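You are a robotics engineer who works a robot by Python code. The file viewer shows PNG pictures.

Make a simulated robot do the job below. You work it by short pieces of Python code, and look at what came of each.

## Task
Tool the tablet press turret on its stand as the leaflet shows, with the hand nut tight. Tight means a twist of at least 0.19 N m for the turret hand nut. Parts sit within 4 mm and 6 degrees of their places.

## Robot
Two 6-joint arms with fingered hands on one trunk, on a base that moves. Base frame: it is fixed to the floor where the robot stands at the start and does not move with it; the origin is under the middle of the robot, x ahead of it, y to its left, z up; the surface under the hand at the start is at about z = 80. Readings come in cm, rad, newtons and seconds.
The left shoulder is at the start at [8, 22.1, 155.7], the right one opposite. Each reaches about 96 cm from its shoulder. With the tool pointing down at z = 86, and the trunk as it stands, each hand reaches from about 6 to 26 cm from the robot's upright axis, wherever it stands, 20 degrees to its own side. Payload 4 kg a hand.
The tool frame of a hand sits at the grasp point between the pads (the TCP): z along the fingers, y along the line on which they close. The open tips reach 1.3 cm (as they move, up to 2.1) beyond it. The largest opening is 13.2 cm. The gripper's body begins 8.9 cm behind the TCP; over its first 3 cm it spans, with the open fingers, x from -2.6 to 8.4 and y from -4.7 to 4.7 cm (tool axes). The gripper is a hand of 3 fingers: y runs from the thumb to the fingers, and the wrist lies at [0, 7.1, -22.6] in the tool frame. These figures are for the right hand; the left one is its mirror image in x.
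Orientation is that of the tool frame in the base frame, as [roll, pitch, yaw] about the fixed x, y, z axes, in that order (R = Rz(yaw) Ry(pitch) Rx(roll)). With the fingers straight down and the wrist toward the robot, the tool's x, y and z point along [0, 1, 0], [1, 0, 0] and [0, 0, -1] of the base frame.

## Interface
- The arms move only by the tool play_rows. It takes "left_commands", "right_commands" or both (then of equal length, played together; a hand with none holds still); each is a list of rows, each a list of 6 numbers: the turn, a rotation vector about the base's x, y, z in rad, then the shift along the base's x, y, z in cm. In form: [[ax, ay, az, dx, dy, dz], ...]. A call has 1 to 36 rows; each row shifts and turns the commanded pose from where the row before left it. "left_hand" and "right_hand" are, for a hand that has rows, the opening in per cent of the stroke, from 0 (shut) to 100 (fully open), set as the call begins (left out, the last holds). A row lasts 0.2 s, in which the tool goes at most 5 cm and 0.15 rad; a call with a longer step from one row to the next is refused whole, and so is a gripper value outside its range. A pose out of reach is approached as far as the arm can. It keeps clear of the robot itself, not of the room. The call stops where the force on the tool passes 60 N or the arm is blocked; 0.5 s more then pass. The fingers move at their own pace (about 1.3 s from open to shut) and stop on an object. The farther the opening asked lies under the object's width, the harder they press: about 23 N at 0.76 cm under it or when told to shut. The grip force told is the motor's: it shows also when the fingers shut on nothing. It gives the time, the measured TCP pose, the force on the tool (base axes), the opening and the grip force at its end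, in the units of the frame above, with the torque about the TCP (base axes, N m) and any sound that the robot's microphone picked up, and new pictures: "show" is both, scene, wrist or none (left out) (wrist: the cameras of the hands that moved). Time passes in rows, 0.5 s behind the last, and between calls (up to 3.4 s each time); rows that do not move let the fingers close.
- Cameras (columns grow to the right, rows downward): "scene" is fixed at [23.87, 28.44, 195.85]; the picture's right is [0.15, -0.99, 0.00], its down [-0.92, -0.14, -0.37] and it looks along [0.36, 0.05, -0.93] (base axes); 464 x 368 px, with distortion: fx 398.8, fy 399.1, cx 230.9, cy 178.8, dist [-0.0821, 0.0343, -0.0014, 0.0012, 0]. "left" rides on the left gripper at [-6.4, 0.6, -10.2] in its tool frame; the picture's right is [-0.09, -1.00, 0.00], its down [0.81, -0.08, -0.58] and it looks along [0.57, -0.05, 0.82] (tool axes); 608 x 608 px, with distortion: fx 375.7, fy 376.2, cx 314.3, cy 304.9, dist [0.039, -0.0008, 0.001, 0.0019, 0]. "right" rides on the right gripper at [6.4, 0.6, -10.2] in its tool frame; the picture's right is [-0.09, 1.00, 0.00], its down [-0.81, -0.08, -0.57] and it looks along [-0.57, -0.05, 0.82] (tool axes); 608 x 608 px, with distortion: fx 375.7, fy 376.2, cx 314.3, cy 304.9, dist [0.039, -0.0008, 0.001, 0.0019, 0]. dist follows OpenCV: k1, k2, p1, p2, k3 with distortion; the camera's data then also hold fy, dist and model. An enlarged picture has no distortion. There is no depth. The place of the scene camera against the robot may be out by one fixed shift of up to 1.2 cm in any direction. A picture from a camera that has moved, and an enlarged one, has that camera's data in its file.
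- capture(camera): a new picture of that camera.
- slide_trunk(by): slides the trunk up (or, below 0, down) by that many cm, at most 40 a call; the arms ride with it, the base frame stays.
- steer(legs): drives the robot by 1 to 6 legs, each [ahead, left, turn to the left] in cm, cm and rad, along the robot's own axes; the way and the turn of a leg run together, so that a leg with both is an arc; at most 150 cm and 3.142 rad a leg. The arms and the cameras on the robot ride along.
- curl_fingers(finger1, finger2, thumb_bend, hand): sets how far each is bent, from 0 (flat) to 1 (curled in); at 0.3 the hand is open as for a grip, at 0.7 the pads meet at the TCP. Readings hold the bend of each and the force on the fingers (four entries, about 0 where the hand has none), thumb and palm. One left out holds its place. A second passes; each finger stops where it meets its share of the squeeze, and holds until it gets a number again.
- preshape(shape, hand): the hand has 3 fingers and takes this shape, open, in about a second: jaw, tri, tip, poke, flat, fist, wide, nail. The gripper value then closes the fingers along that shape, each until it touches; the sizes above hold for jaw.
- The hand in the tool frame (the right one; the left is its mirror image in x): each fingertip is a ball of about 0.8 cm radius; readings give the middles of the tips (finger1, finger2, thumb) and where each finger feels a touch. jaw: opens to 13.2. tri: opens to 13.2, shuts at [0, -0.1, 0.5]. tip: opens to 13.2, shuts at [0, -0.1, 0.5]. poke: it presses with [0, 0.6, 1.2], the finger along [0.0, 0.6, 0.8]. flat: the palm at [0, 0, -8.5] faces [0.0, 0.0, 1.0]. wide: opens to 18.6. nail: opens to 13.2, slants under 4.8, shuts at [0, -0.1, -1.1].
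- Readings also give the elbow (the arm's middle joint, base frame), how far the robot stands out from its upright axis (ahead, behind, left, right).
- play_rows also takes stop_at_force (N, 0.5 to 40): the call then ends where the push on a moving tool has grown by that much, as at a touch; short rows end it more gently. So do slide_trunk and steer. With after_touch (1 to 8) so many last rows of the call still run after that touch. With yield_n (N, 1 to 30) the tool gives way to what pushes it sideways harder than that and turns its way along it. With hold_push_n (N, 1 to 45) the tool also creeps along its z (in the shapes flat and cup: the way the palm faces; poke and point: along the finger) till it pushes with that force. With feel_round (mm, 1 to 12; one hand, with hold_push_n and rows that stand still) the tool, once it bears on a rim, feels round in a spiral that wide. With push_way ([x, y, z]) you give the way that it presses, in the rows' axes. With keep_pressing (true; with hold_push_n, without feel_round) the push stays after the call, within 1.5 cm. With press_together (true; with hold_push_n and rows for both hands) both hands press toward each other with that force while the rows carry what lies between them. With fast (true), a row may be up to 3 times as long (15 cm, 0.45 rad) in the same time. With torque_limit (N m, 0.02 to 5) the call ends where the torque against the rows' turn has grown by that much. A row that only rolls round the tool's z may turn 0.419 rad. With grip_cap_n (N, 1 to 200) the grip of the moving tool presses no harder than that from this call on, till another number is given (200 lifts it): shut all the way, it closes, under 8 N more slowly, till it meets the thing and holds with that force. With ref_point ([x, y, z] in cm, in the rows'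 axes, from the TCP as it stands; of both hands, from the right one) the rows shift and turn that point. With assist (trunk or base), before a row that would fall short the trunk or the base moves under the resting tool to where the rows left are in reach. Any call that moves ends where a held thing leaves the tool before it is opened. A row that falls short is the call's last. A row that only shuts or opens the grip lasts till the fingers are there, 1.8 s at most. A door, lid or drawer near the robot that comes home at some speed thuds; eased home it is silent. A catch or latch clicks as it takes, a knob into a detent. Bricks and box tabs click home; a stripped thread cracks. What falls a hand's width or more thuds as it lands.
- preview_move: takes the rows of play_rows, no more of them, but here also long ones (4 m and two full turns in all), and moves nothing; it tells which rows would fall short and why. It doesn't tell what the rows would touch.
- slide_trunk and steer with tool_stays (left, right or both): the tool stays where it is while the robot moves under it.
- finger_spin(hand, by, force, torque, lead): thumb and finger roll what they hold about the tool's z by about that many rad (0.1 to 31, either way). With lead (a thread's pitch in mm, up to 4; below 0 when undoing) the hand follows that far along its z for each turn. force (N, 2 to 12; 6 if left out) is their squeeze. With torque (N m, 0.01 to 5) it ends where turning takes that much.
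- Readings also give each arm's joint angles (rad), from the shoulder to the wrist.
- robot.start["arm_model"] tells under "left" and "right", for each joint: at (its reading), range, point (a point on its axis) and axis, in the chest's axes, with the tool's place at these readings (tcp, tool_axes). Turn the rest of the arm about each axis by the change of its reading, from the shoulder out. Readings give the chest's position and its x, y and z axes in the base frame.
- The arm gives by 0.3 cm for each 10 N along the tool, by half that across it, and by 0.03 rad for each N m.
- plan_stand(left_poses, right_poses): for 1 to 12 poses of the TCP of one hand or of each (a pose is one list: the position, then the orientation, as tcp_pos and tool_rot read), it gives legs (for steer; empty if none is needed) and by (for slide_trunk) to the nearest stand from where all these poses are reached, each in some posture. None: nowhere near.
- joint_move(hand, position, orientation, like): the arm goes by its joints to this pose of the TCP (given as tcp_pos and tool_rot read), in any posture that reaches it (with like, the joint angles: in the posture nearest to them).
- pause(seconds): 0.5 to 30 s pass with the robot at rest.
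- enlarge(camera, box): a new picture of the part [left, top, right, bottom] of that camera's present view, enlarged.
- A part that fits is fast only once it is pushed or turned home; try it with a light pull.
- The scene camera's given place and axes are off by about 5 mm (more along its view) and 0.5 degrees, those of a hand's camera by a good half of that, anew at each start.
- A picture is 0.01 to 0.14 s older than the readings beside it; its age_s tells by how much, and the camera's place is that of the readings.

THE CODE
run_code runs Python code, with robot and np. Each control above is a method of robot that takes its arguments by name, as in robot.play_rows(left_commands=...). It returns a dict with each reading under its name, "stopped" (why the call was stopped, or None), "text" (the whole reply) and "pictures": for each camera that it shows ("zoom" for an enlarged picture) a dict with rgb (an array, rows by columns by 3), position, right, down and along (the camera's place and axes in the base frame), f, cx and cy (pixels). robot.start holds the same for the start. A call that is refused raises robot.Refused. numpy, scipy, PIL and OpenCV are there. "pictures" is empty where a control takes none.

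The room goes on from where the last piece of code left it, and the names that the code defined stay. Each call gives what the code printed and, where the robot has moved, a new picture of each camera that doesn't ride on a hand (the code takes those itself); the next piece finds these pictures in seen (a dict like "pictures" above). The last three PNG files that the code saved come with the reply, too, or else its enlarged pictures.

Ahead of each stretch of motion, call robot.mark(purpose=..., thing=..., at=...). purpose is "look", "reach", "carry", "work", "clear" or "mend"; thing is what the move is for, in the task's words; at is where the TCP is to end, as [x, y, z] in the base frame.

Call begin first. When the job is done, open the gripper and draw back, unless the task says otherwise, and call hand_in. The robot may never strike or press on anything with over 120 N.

Request:
begin()

```text
The code runs in /workdir/runs/start0.
clock: 0.0
left_tcp_pos: [52.97, 68.36, 112.95]
left_tool_rot: [3.141, 0.003, 1.572]
left_wrist_force: [-0.1, -0.1, 0.4]
left_wrist_torque: [-0.04, -0.04, -0.03]
left_opening: 13.2
left_grip_force: 0.0
left_shape: jaw
left_bend: [0.3, 0.3, 0.3]
left_finger forces: [0.1, 0.0, 0.1, 0.0, 0.0, 0.0]
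left_fingertips: [[-1.19, 7.48, 0.51], [1.18, 7.36, 0.5], [0.04, -7.51, 0.44]]
left_joint angles: [0.73, 1.136, 0.0, 0.325, -0.482, -1.974, -0.803]
left_elbow: [34.69, 45.72, 143.15]
right_tcp_pos: [68.14, -4.09, 112.78]
right_tool_rot: [-3.142, 0.001, 1.571]
right_wrist_force: [0.4, 0.2, -1.0]
right_wrist_torque: [0.01, 0.0, 0.01]
right_opening: 13.15
right_grip_force: 0.1
right_shape: jaw
right_bend: [0.3, 0.3, 0.3]
right_finger forces: [0.0, 0.1, 0.0, 0.0, 0.0, 0.1]
right_fingertips: [[1.24, 7.38, 0.53], [-1.22, 7.44, 0.48], [0.0, -7.47, 0.39]]
right_joint angles: [-0.26, 1.257, 0.0, 0.068, 0.183, -1.998, 0.278]
right_elbow: [43.65, -12.51, 147.86]
trunk travel left (down, up): [-80.9, 3.1]
robot x, y, heading: [-0.03, -0.13, -0.0]
stands out: [81.5, 29.0, 74.0, 30.5]
chest position: [0.74, 0.31, 155.7]
chest axes: [[1.0, 0.0, -0.0039], [0.0, 1.0, -0.0019], [0.0039, 0.0019, 1.0]]
at 0 s; pictures: scene
```

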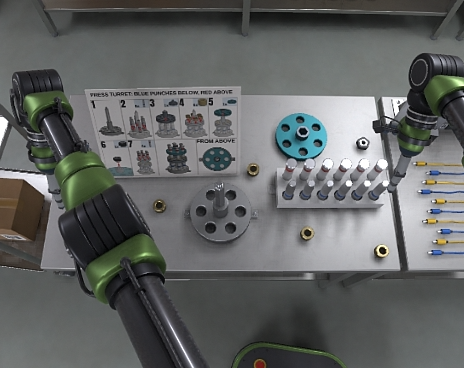

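```python
import numpy as np
from PIL import Image
print(robot.start.keys())
for k,v in robot.start.items():
    if k not in('pictures','text'): print(k,v)
p=robot.start['pictures']['scene']
print({k:v for k,v in p.items() if k!='rgb'})
r=robot.enlarge(camera='scene',box=[80,80,250,185])
z=r['pictures']['zoom'];print(z['rgb'].shape,{k:v for k,v in z.items() if k!='rgb'})
Image.fromarray(z['rgb']).save('a.png')
r=robot.enlarge(camera='scene',box=[260,105,400,215])
Image.fromarray(r['pictures']['zoom']['rgb']).save('b.png')
r=robot.enlarge(camera='scene',box=[145,155,275,255])
Image.fromarray(r['pictures']['zoom']['rgb']).save('c.png')
```

```text
dict_keys(['stopped', 'text', 'clock', 'left_tcp_pos', 'left_tool_rot', 'left_wrist_force', 'left_wrist_torque', 'left_opening', 'left_grip_force', 'left_shape', 'left_bend', 'left_finger forces', 'left_fingertips', 'left_joint angles', 'left_elbow', 'right_tcp_pos', 'right_tool_rot', 'right_wrist_force', 'right_wrist_torque', 'right_opening', 'right_grip_force', 'right_shape', 'right_bend', 'right_finger forces', 'right_fingertips', 'right_joint angles', 'right_elbow', 'trunk travel left (down, up)', 'robot x, y, heading', 'stands out', 'chest position', 'chest axes', 'pictures', 'arm_model'])
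stopped None
clock 0.0
left_tcp_pos [52.97, 68.36, 112.95]
left_tool_rot [3.141, 0.003, 1.572]
left_wrist_force [-0.1, -0.1, 0.4]
left_wrist_torque [-0.04, -0.04, -0.03]
left_opening 13.2
left_grip_force 0.0
left_shape jaw
left_bend [0.3, 0.3, 0.3]
left_finger forces [0.1, 0.0, 0.1, 0.0, 0.0, 0.0]
left_fingertips [[-1.19, 7.48, 0.51], [1.18, 7.36, 0.5], [0.04, -7.51, 0.44]]
left_joint angles [0.73, 1.136, 0.0, 0.325, -0.482, -1.974, -0.803]
left_elbow [34.69, 45.72, 143.15]
right_tcp_pos [68.14, -4.09, 112.78]
right_tool_rot [-3.142, 0.001, 1.571]
right_wrist_force [0.4, 0.2, -1.0]
right_wrist_torque [0.01, 0.0, 0.01]
right_opening 13.15
right_grip_force 0.1
right_shape jaw
right_bend [0.3, 0.3, 0.3]
right_finger forces [0.0, 0.1, 0.0, 0.0, 0.0, 0.1]
right_fingertips [[1.24, 7.38, 0.53], [-1.22, 7.44, 0.48], [0.0, -7.47, 0.39]]
right_joint angles [-0.26, 1.257, 0.0, 0.068, 0.183, -1.998, 0.278]
right_elbow [43.65, -12.51, 147.86]
trunk travel left (down, up) [-80.9, 3.1]
robot x, y, heading [-0.03, -0.13, -0.0]
stands out [81.5, 29.0, 74.0, 30.5]
chest position [0.74, 0.31, 155.7]
chest axes [[1.0, 0.0, -0.0039], [0.0, 1.0, -0.0019], [0.0039, 0.0019, 1.0]]
arm_model {'left': {'at': [0.72902, 1.13638, 0.0, 0.3255, -0.48189, -1.97344, -0.80233], 'range': [[-1.8675, 1.8675], [-1.15192, 2.16421], [0.0, 0.0], [0.03491, 2.56563], [-2.86234, 2.86234], [-2.00713, 2.00713], [-3.00197, 3.00197]], 'point': [[7.36, 21.77, 10.45], [7.4, 21.79, 0.08], [15.03, 28.59, -4.61], [34.01, 45.53, -12.11], [41.83, 52.51, -17.03], [59.08, 67.92, -19.46], [54.62, 67.93, -24.85]], 'axis': [[-0.0039, -0.0019, 1.0], [0.6662, -0.7458, 0.0011], [0.0, 0.0, 0.0], [0.6662, -0.7458, 0.0011], [-0.7418, -0.6624, 0.1047], [0.5545, -0.6936, -0.4599], [0.6377, -0.0009, 0.7703]], 'slides': [False, False, False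, False, False, False, False], 'tcp': [52.16, 67.96, -42.07], 'tool_axes': [[-0.001, 1.0, 0.0021], [1.0, 0.001, 0.0066], [0.0066, 0.0021, -1.0]]}, 'right': {'at': [-0.25988, 1.25681, 0.0, 0.06842, 0.18256, -1.99805, 0.27698], 'range': [[-1.8675, 1.8675], [-1.15192, 2.16421], [0.0, 0.0], [0.03491, 2.56563], [-2.86234, 2.86234], [-2.00713, 2.00713], [-3.00197, 3.00197]], 'point': [[7.36, -22.4, 10.36], [7.4, -22.38, 0.0], [17.75, -19.62, -3.43], [43.03, -12.9, -7.82], [52.42, -10.4, -14.12], [74.25, -4.59, -19.68], [69.78, -4.58, -25.06]], 'axis': [[0.0039, 0.0019, -1.0], [0.2569, -0.9664, -0.0009], [0.0, 0.0, 0.0], [0.2569, -0.9664, -0.0009], [0.9384, 0.2497, -0.239], [0.2107, -0.9614, -0.177], [-0.6382, 0.0019, -0.7699]], 'slides': [False, False, False, False, False, False, False], 'tcp': [67.31, -4.53, -42.28], 'tool_axes': [[-0.0002, 1.0, 0.0026], [1.0, 0.0002, 0.006], [0.006, 0.0026, -1.0]]}}
{'position': array([ 23.87,  28.44, 195.85]), 'right': array([ 0.1483, -0.9889,  0.    ]), 'down': array([-0.9195, -0.1379, -0.3681]), 'along': array([ 0.3641,  0.0546, -0.9298]), 'f': 398.8, 'cx': 230.9, 'cy': 178.8, 'fy': 399.1, 'dist': array([-0.0821,  0.0343, -0.0014,  0.0012,  0.    ]), 'model': 'radial', 'age_s': 0.013}
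(374, 464, 3) {'position': array([ 23.87,  28.44, 195.85]), 'right': array([ 0.1483, -0.9889,  0.    ]), 'down': array([-0.9195, -0.1379, -0.3681]), 'along': array([ 0.3641,  0.0546, -0.9298]), 'f': 1071.9, 'cx': 412.3, 'cy': 312.9, 'age_s': 0.013}
at 0 s; pictures: a.png, b.png, c.png
```

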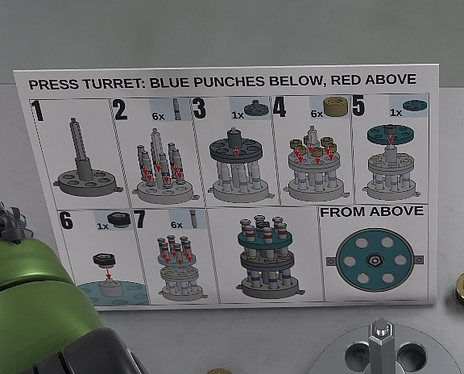

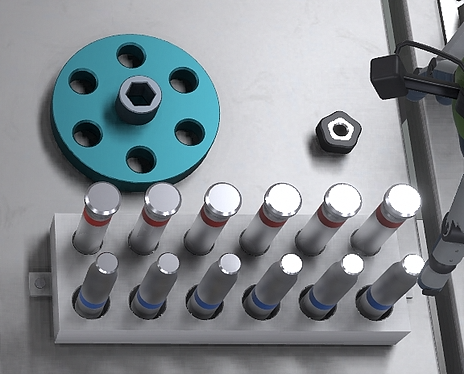

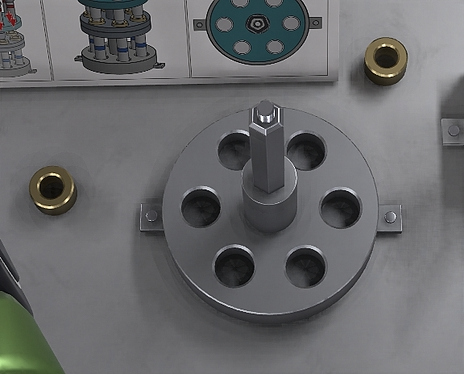

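```python
def zoom(cam,box,name=None,scale=2):
    r=robot.enlarge(camera=cam,box=[int(b) for b in box]); z=r['pictures']['zoom']
    if name:
        im=Image.fromarray(z['rgb']); im=im.resize((int(im.width*scale),int(im.height*scale)),Image.LANCZOS); im.save(name)
    return z
zoom('scene',[85,92,165,140],'a.png',2.5)
zoom('scene',[160,92,245,140],'b.png',2.5)
zoom('scene',[95,135,175,182],'c.png',2.5)
```

```text
at 0 s; pictures: a.png, b.png, c.png
```

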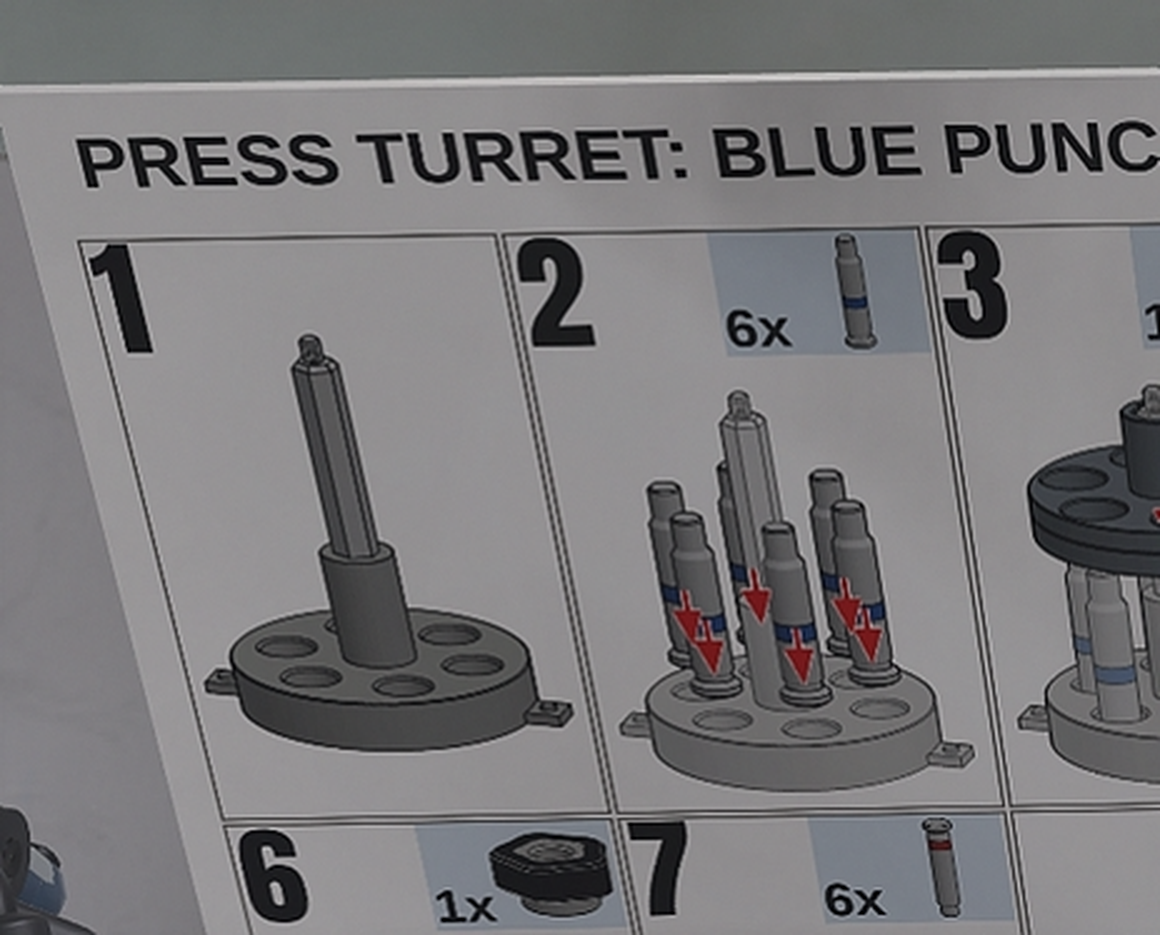

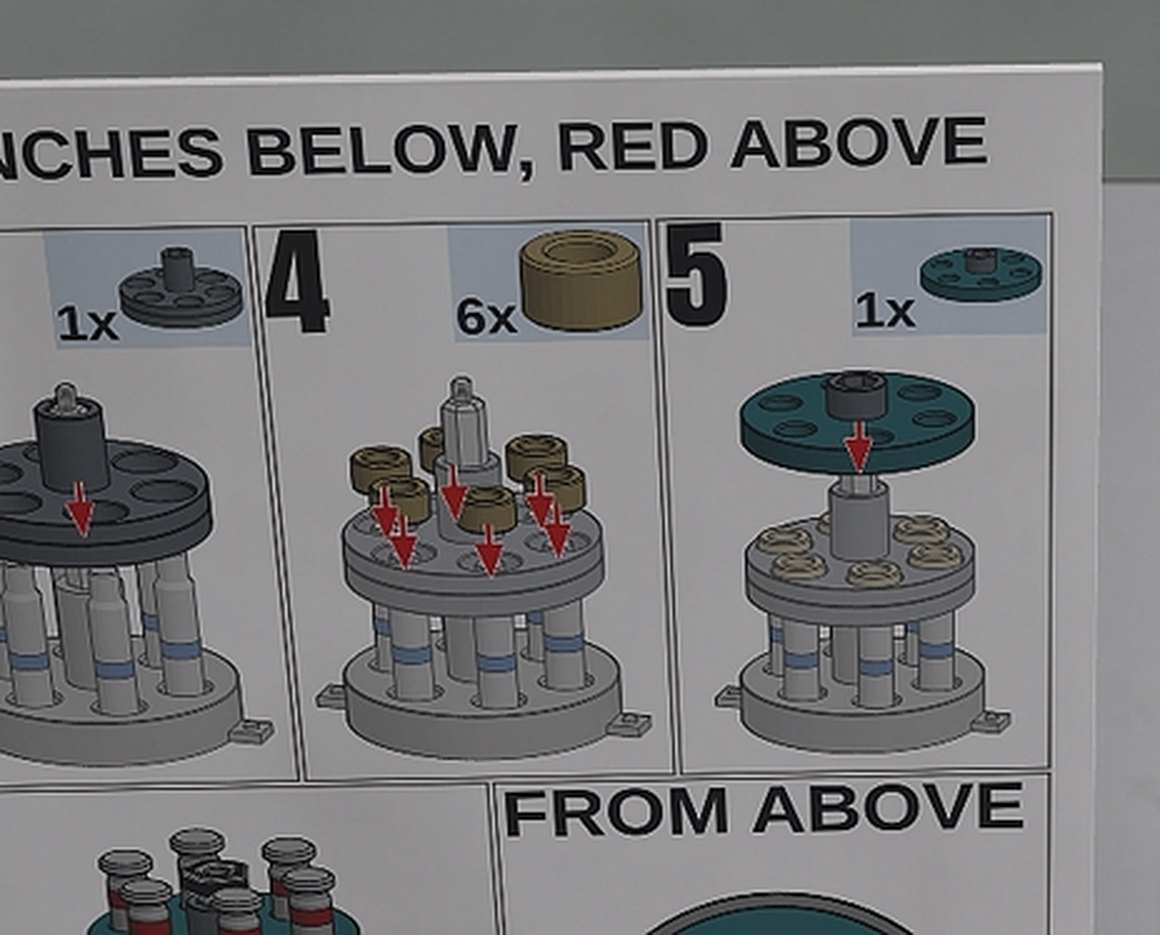

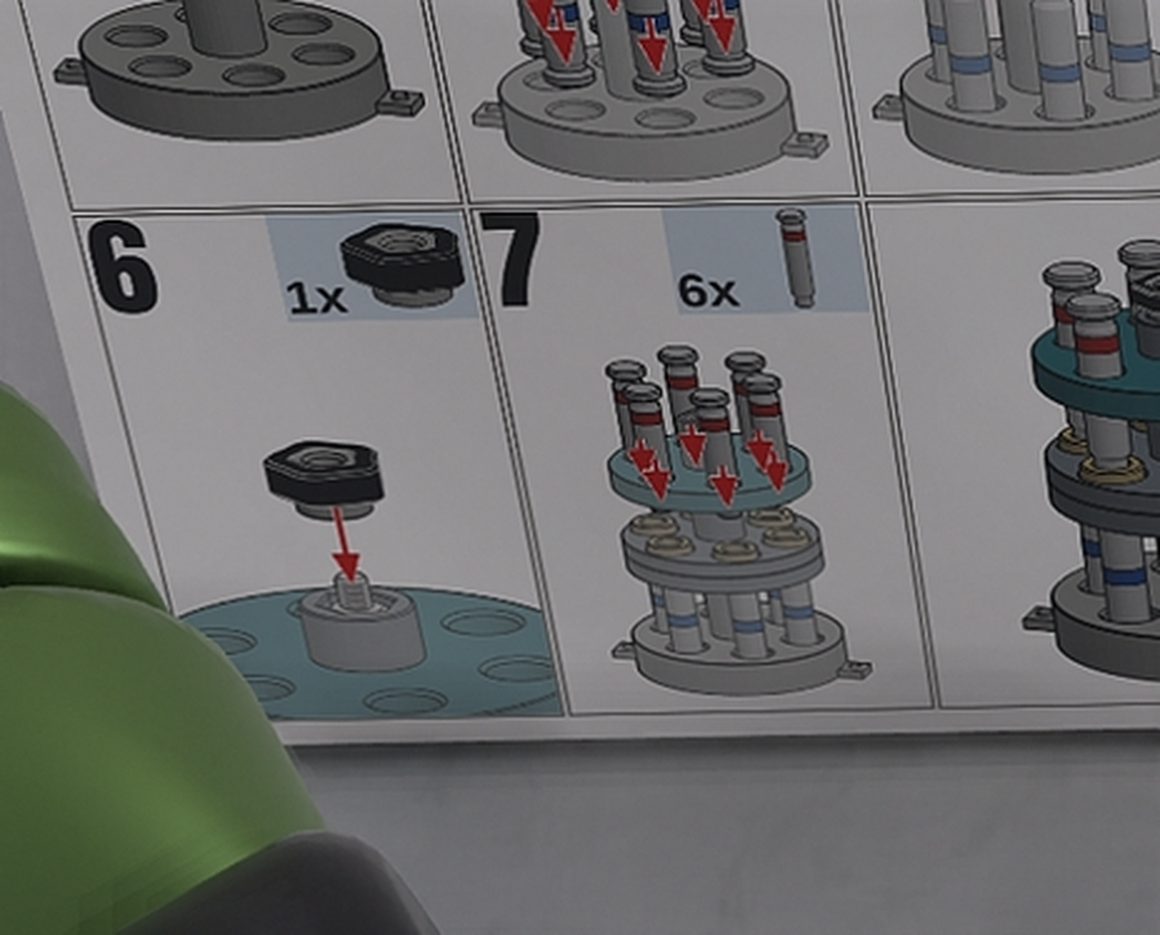

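```python
zoom('scene',[160,135,245,182],'a.png',2.5)
for c,n in(('left','b.png'),('right','c.png')):
    r=robot.capture(camera=c); p=r['pictures'][c]; Image.fromarray(p['rgb']).resize((912,912),Image.LANCZOS).save(n); print({k:v for k,v in p.items() if k!='rgb'})
```

```text
{'position': array([ 53.71,  61.8 , 123.25]), 'right': array([-9.955e-01, -9.510e-02, -8.000e-04]), 'down': array([-0.0783,  0.8144,  0.575 ]), 'along': array([-0.054 ,  0.5724, -0.8181]), 'f': 375.7, 'cx': 314.3, 'cy': 304.9, 'fy': 376.2, 'dist': array([ 0.039 , -0.0008,  0.001 ,  0.0019,  0.    ]), 'model': 'radial', 'age_s': 0.039}
{'position': array([ 68.67,   2.19, 123.06]), 'right': array([ 9.958e-01, -9.150e-02, -8.000e-04]), 'down': array([-0.0743, -0.8136,  0.5766]), 'along': array([-0.0534, -0.5741, -0.817 ]), 'f': 375.7, 'cx': 314.3, 'cy': 304.9, 'fy': 376.2, 'dist': array([ 0.039 , -0.0008,  0.001 ,  0.0019,  0.    ]), 'model': 'radial', 'age_s': 0.02}
at 0 s; pictures: a.png, b.png, c.png
```

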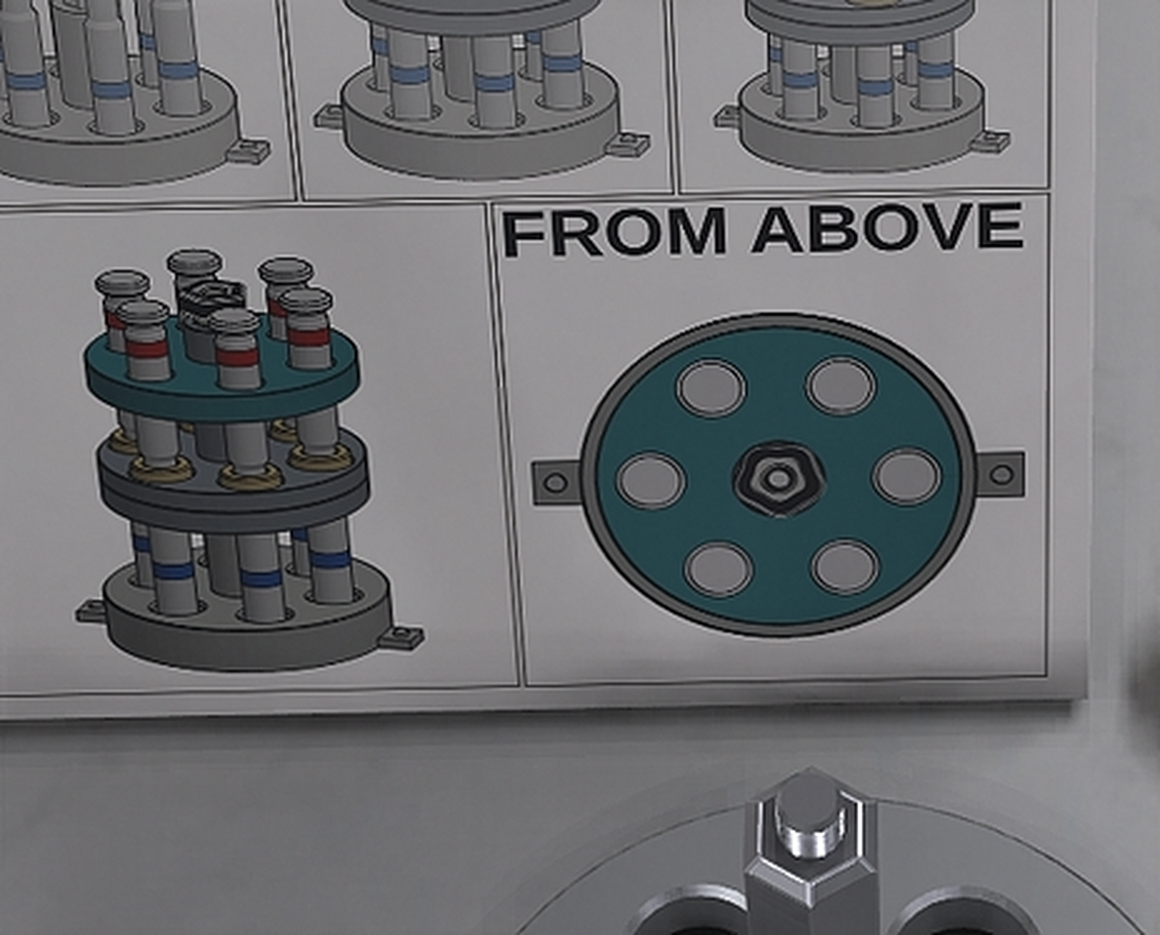

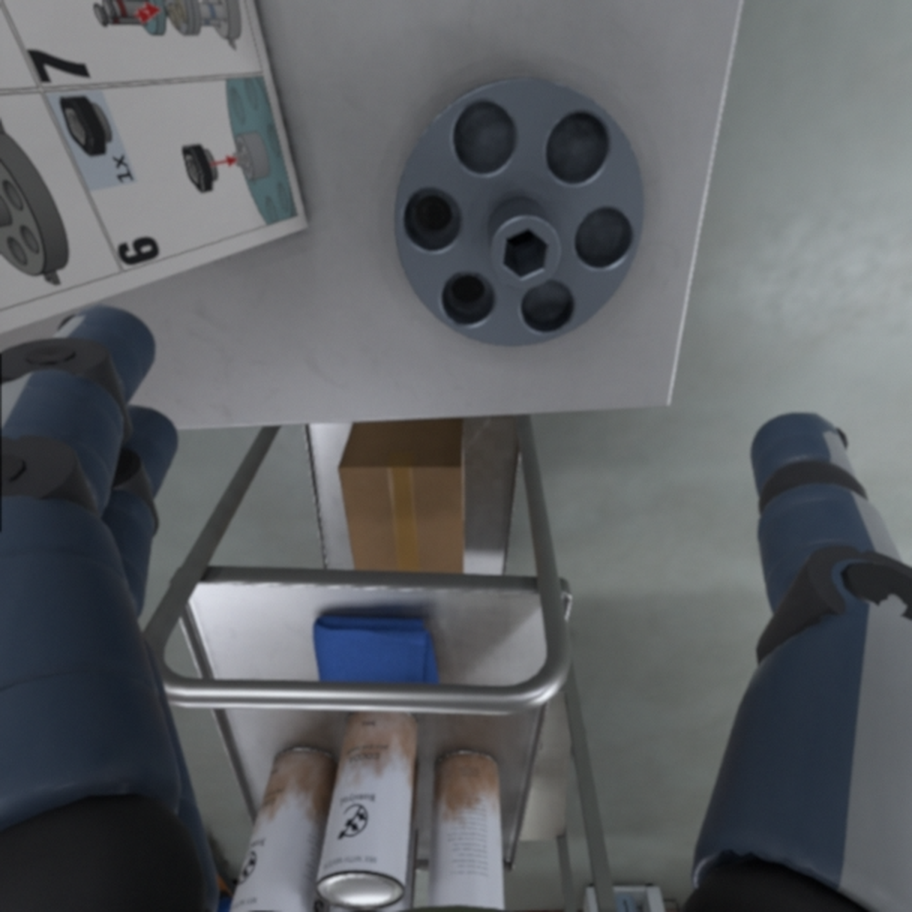

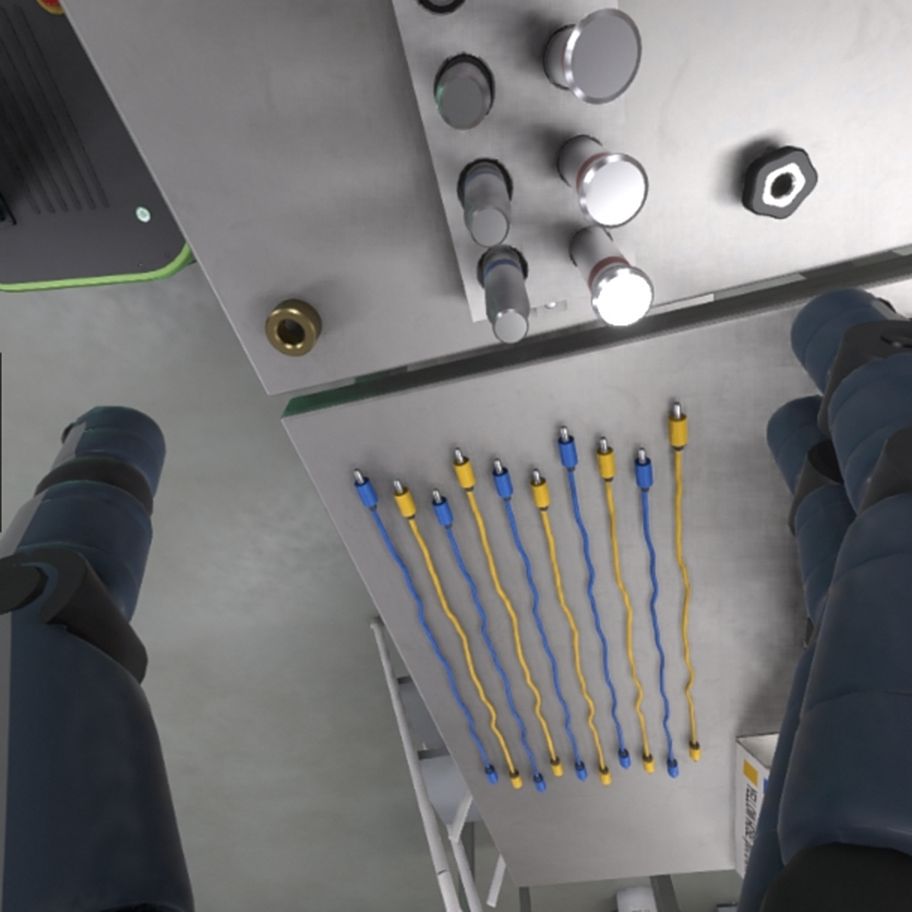

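```python
import cv2, json
from scipy.spatial.transform import Rotation as Rot
from scipy.optimize import least_squares
from PIL import ImageDraw
np.set_printoptions(precision=3,suppress=True,linewidth=150)
def KD(p):
    K=np.array([[p['f'],0,p['cx']],[0,p.get('fy',p['f']),p['cy']],[0,0,1.]]); D=np.array(p.get('dist',np.zeros(5)),float); return K,D
def camR(p):
    M=np.array([p['right'],p['down'],p['along']],float); u,s,vt=np.linalg.svd(M); return u@vt
def ray(p,uv):
    K,D=KD(p); n=cv2.undistortPoints(np.array(uv,float).reshape(-1,1,2),K,D).reshape(-1,2)
    d=np.c_[n,np.ones(len(n))]@camR(p); return d/np.linalg.norm(d,axis=1)[:,None]
def onz(p,uv,z):
    d=ray(p,uv); o=np.array(p['position'],float); t=(z-o[2])/d[:,2]; P=o+d*t[:,None]; return P[0] if np.ndim(uv)==1 else P
def proj(p,P):
    P=np.array(P,float); one=P.ndim==1; K,D=KD(p)
    c=(P.reshape(-1,3)-np.array(p['position']))@camR(p).T
    uv=cv2.projectPoints(c,np.zeros(3),np.zeros(3),K,D)[0].reshape(-1,2); return uv[0] if one else uv
def tri(obs):
    A=np.zeros((3,3));b=np.zeros(3)
    for p,uv in obs:
        d=ray(p,uv)[0]; M=np.eye(3)-np.outer(d,d); A+=M; b+=M@np.array(p['position'])
    P=np.linalg.solve(A,b); return P,[np.round(proj(p,P)-np.array(uv),1) for p,uv in obs]
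S0=robot.capture(camera='scene')['pictures']['scene']
L0=robot.capture(camera='left')['pictures']['left']
R0=robot.capture(camera='right')['pictures']['right']
for n,uv,z in [('turret',(221,212),83),('die1',(159.5,206),82),('die2',(254,169),82),('die3',(307.5,233),82),('die4',(381,250),82),('teal',(301,136),82),('nut',(363,143),82),
   ('edgeL',(43,268),80),('edgeR',(400,270),80),('back',(375,97),80),('leafL',(105,178),80),('leafR',(241,175),80),('rackFL',(277,203),83),('rackFR',(383,203),83),('base front',(280,345),30)]:
    print(n,onz(S0,uv,z))
print('dietable',onz(L0,(520/1.5,212/1.5),83))
print('die4 R',onz(R0,(293/1.5,328/1.5),82),'nut',onz(R0,(783/1.5,183/1.5),82))
print(tri([(S0,(381,250)),(R0,(293/1.5,328/1.5))]),tri([(S0,(363,143)),(R0,(783/1.5,183/1.5))]))
Image.fromarray(S0['rgb']).resize((1392,1104),Image.LANCZOS).save('a.png')
zoom('left',[0,0,608,300],'b.png',2)
```

```text
turret [57.217 36.394 83.   ]
die1 [56.591 55.014 82.   ]
die2 [72.74  28.526 82.   ]
die3 [54.907 10.439 82.   ]
die4 [ 52.908 -11.245  82.   ]
teal [86.41  15.032 82.   ]
nut [86.931 -4.974 82.   ]
edgeL [33.23 85.56 80.  ]
edgeR [ 48.268 -17.645  80.   ]
back [106.502  -9.333  80.   ]
leafL [63.589 74.568 80.   ]
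leafR [70.968 32.3   80.   ]
rackFL [62.434 20.354 83.   ]
rackFR [ 67.077 -11.261  83.   ]
base front [22.854  9.003 30.   ]
dietable [49.748 69.821 83.   ]
die4 R [ 53.487 -13.369  82.   ] nut [88.224 -6.673 82.   ]
(array([ 53.256, -12.608,  81.157]), [array([3.6, 0.1]), array([-1.9, -9. ])]) (array([ 97.631, -10.794,  62.479]), [array([0.2, 0.3]), array([ 1. , -0.8])])
at 0 s; pictures: a.png, b.png
```

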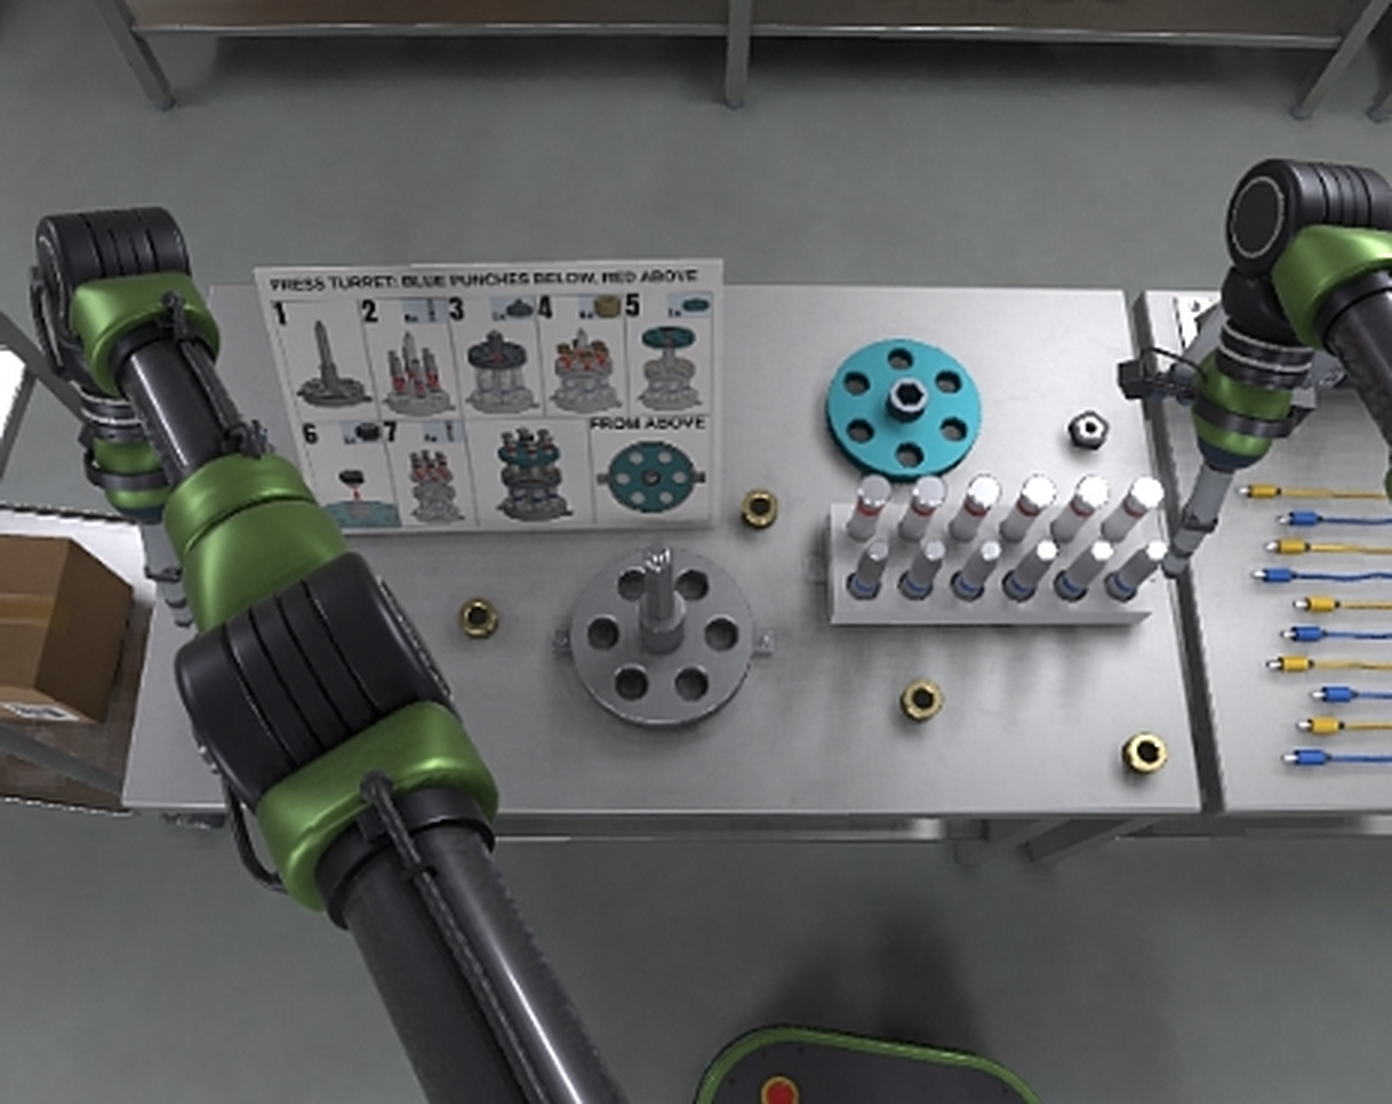

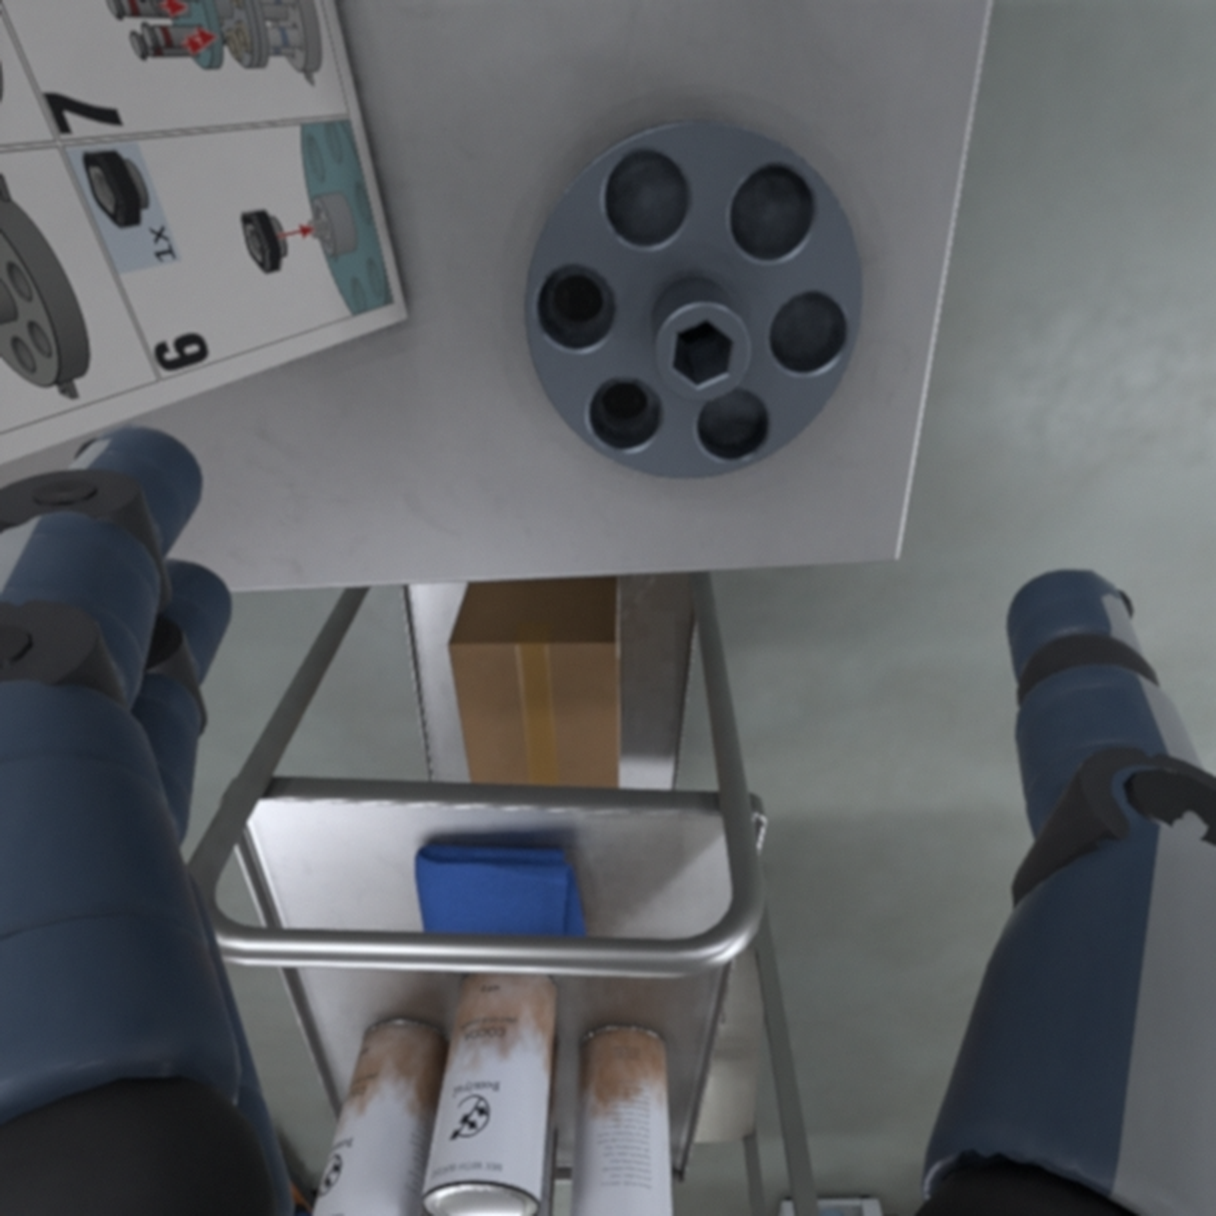

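```python
def gam(z,name,g=0.5,scale=1.6):
    a=(255*(z['rgb']/255.)**g).astype(np.uint8); im=Image.fromarray(a); im.resize((int(im.width*scale),int(im.height*scale)),Image.LANCZOS).save(name)
z=zoom('left',[255,50,445,245]);gam(z,'a.png')
z=zoom('left',[260,120,360,235]);gam(z,'b.png')
z=zoom('right',[270,0,460,240]);gam(z,'c.png',0.8)
```

```text
at 0 s; pictures: a.png, b.png, c.png
```

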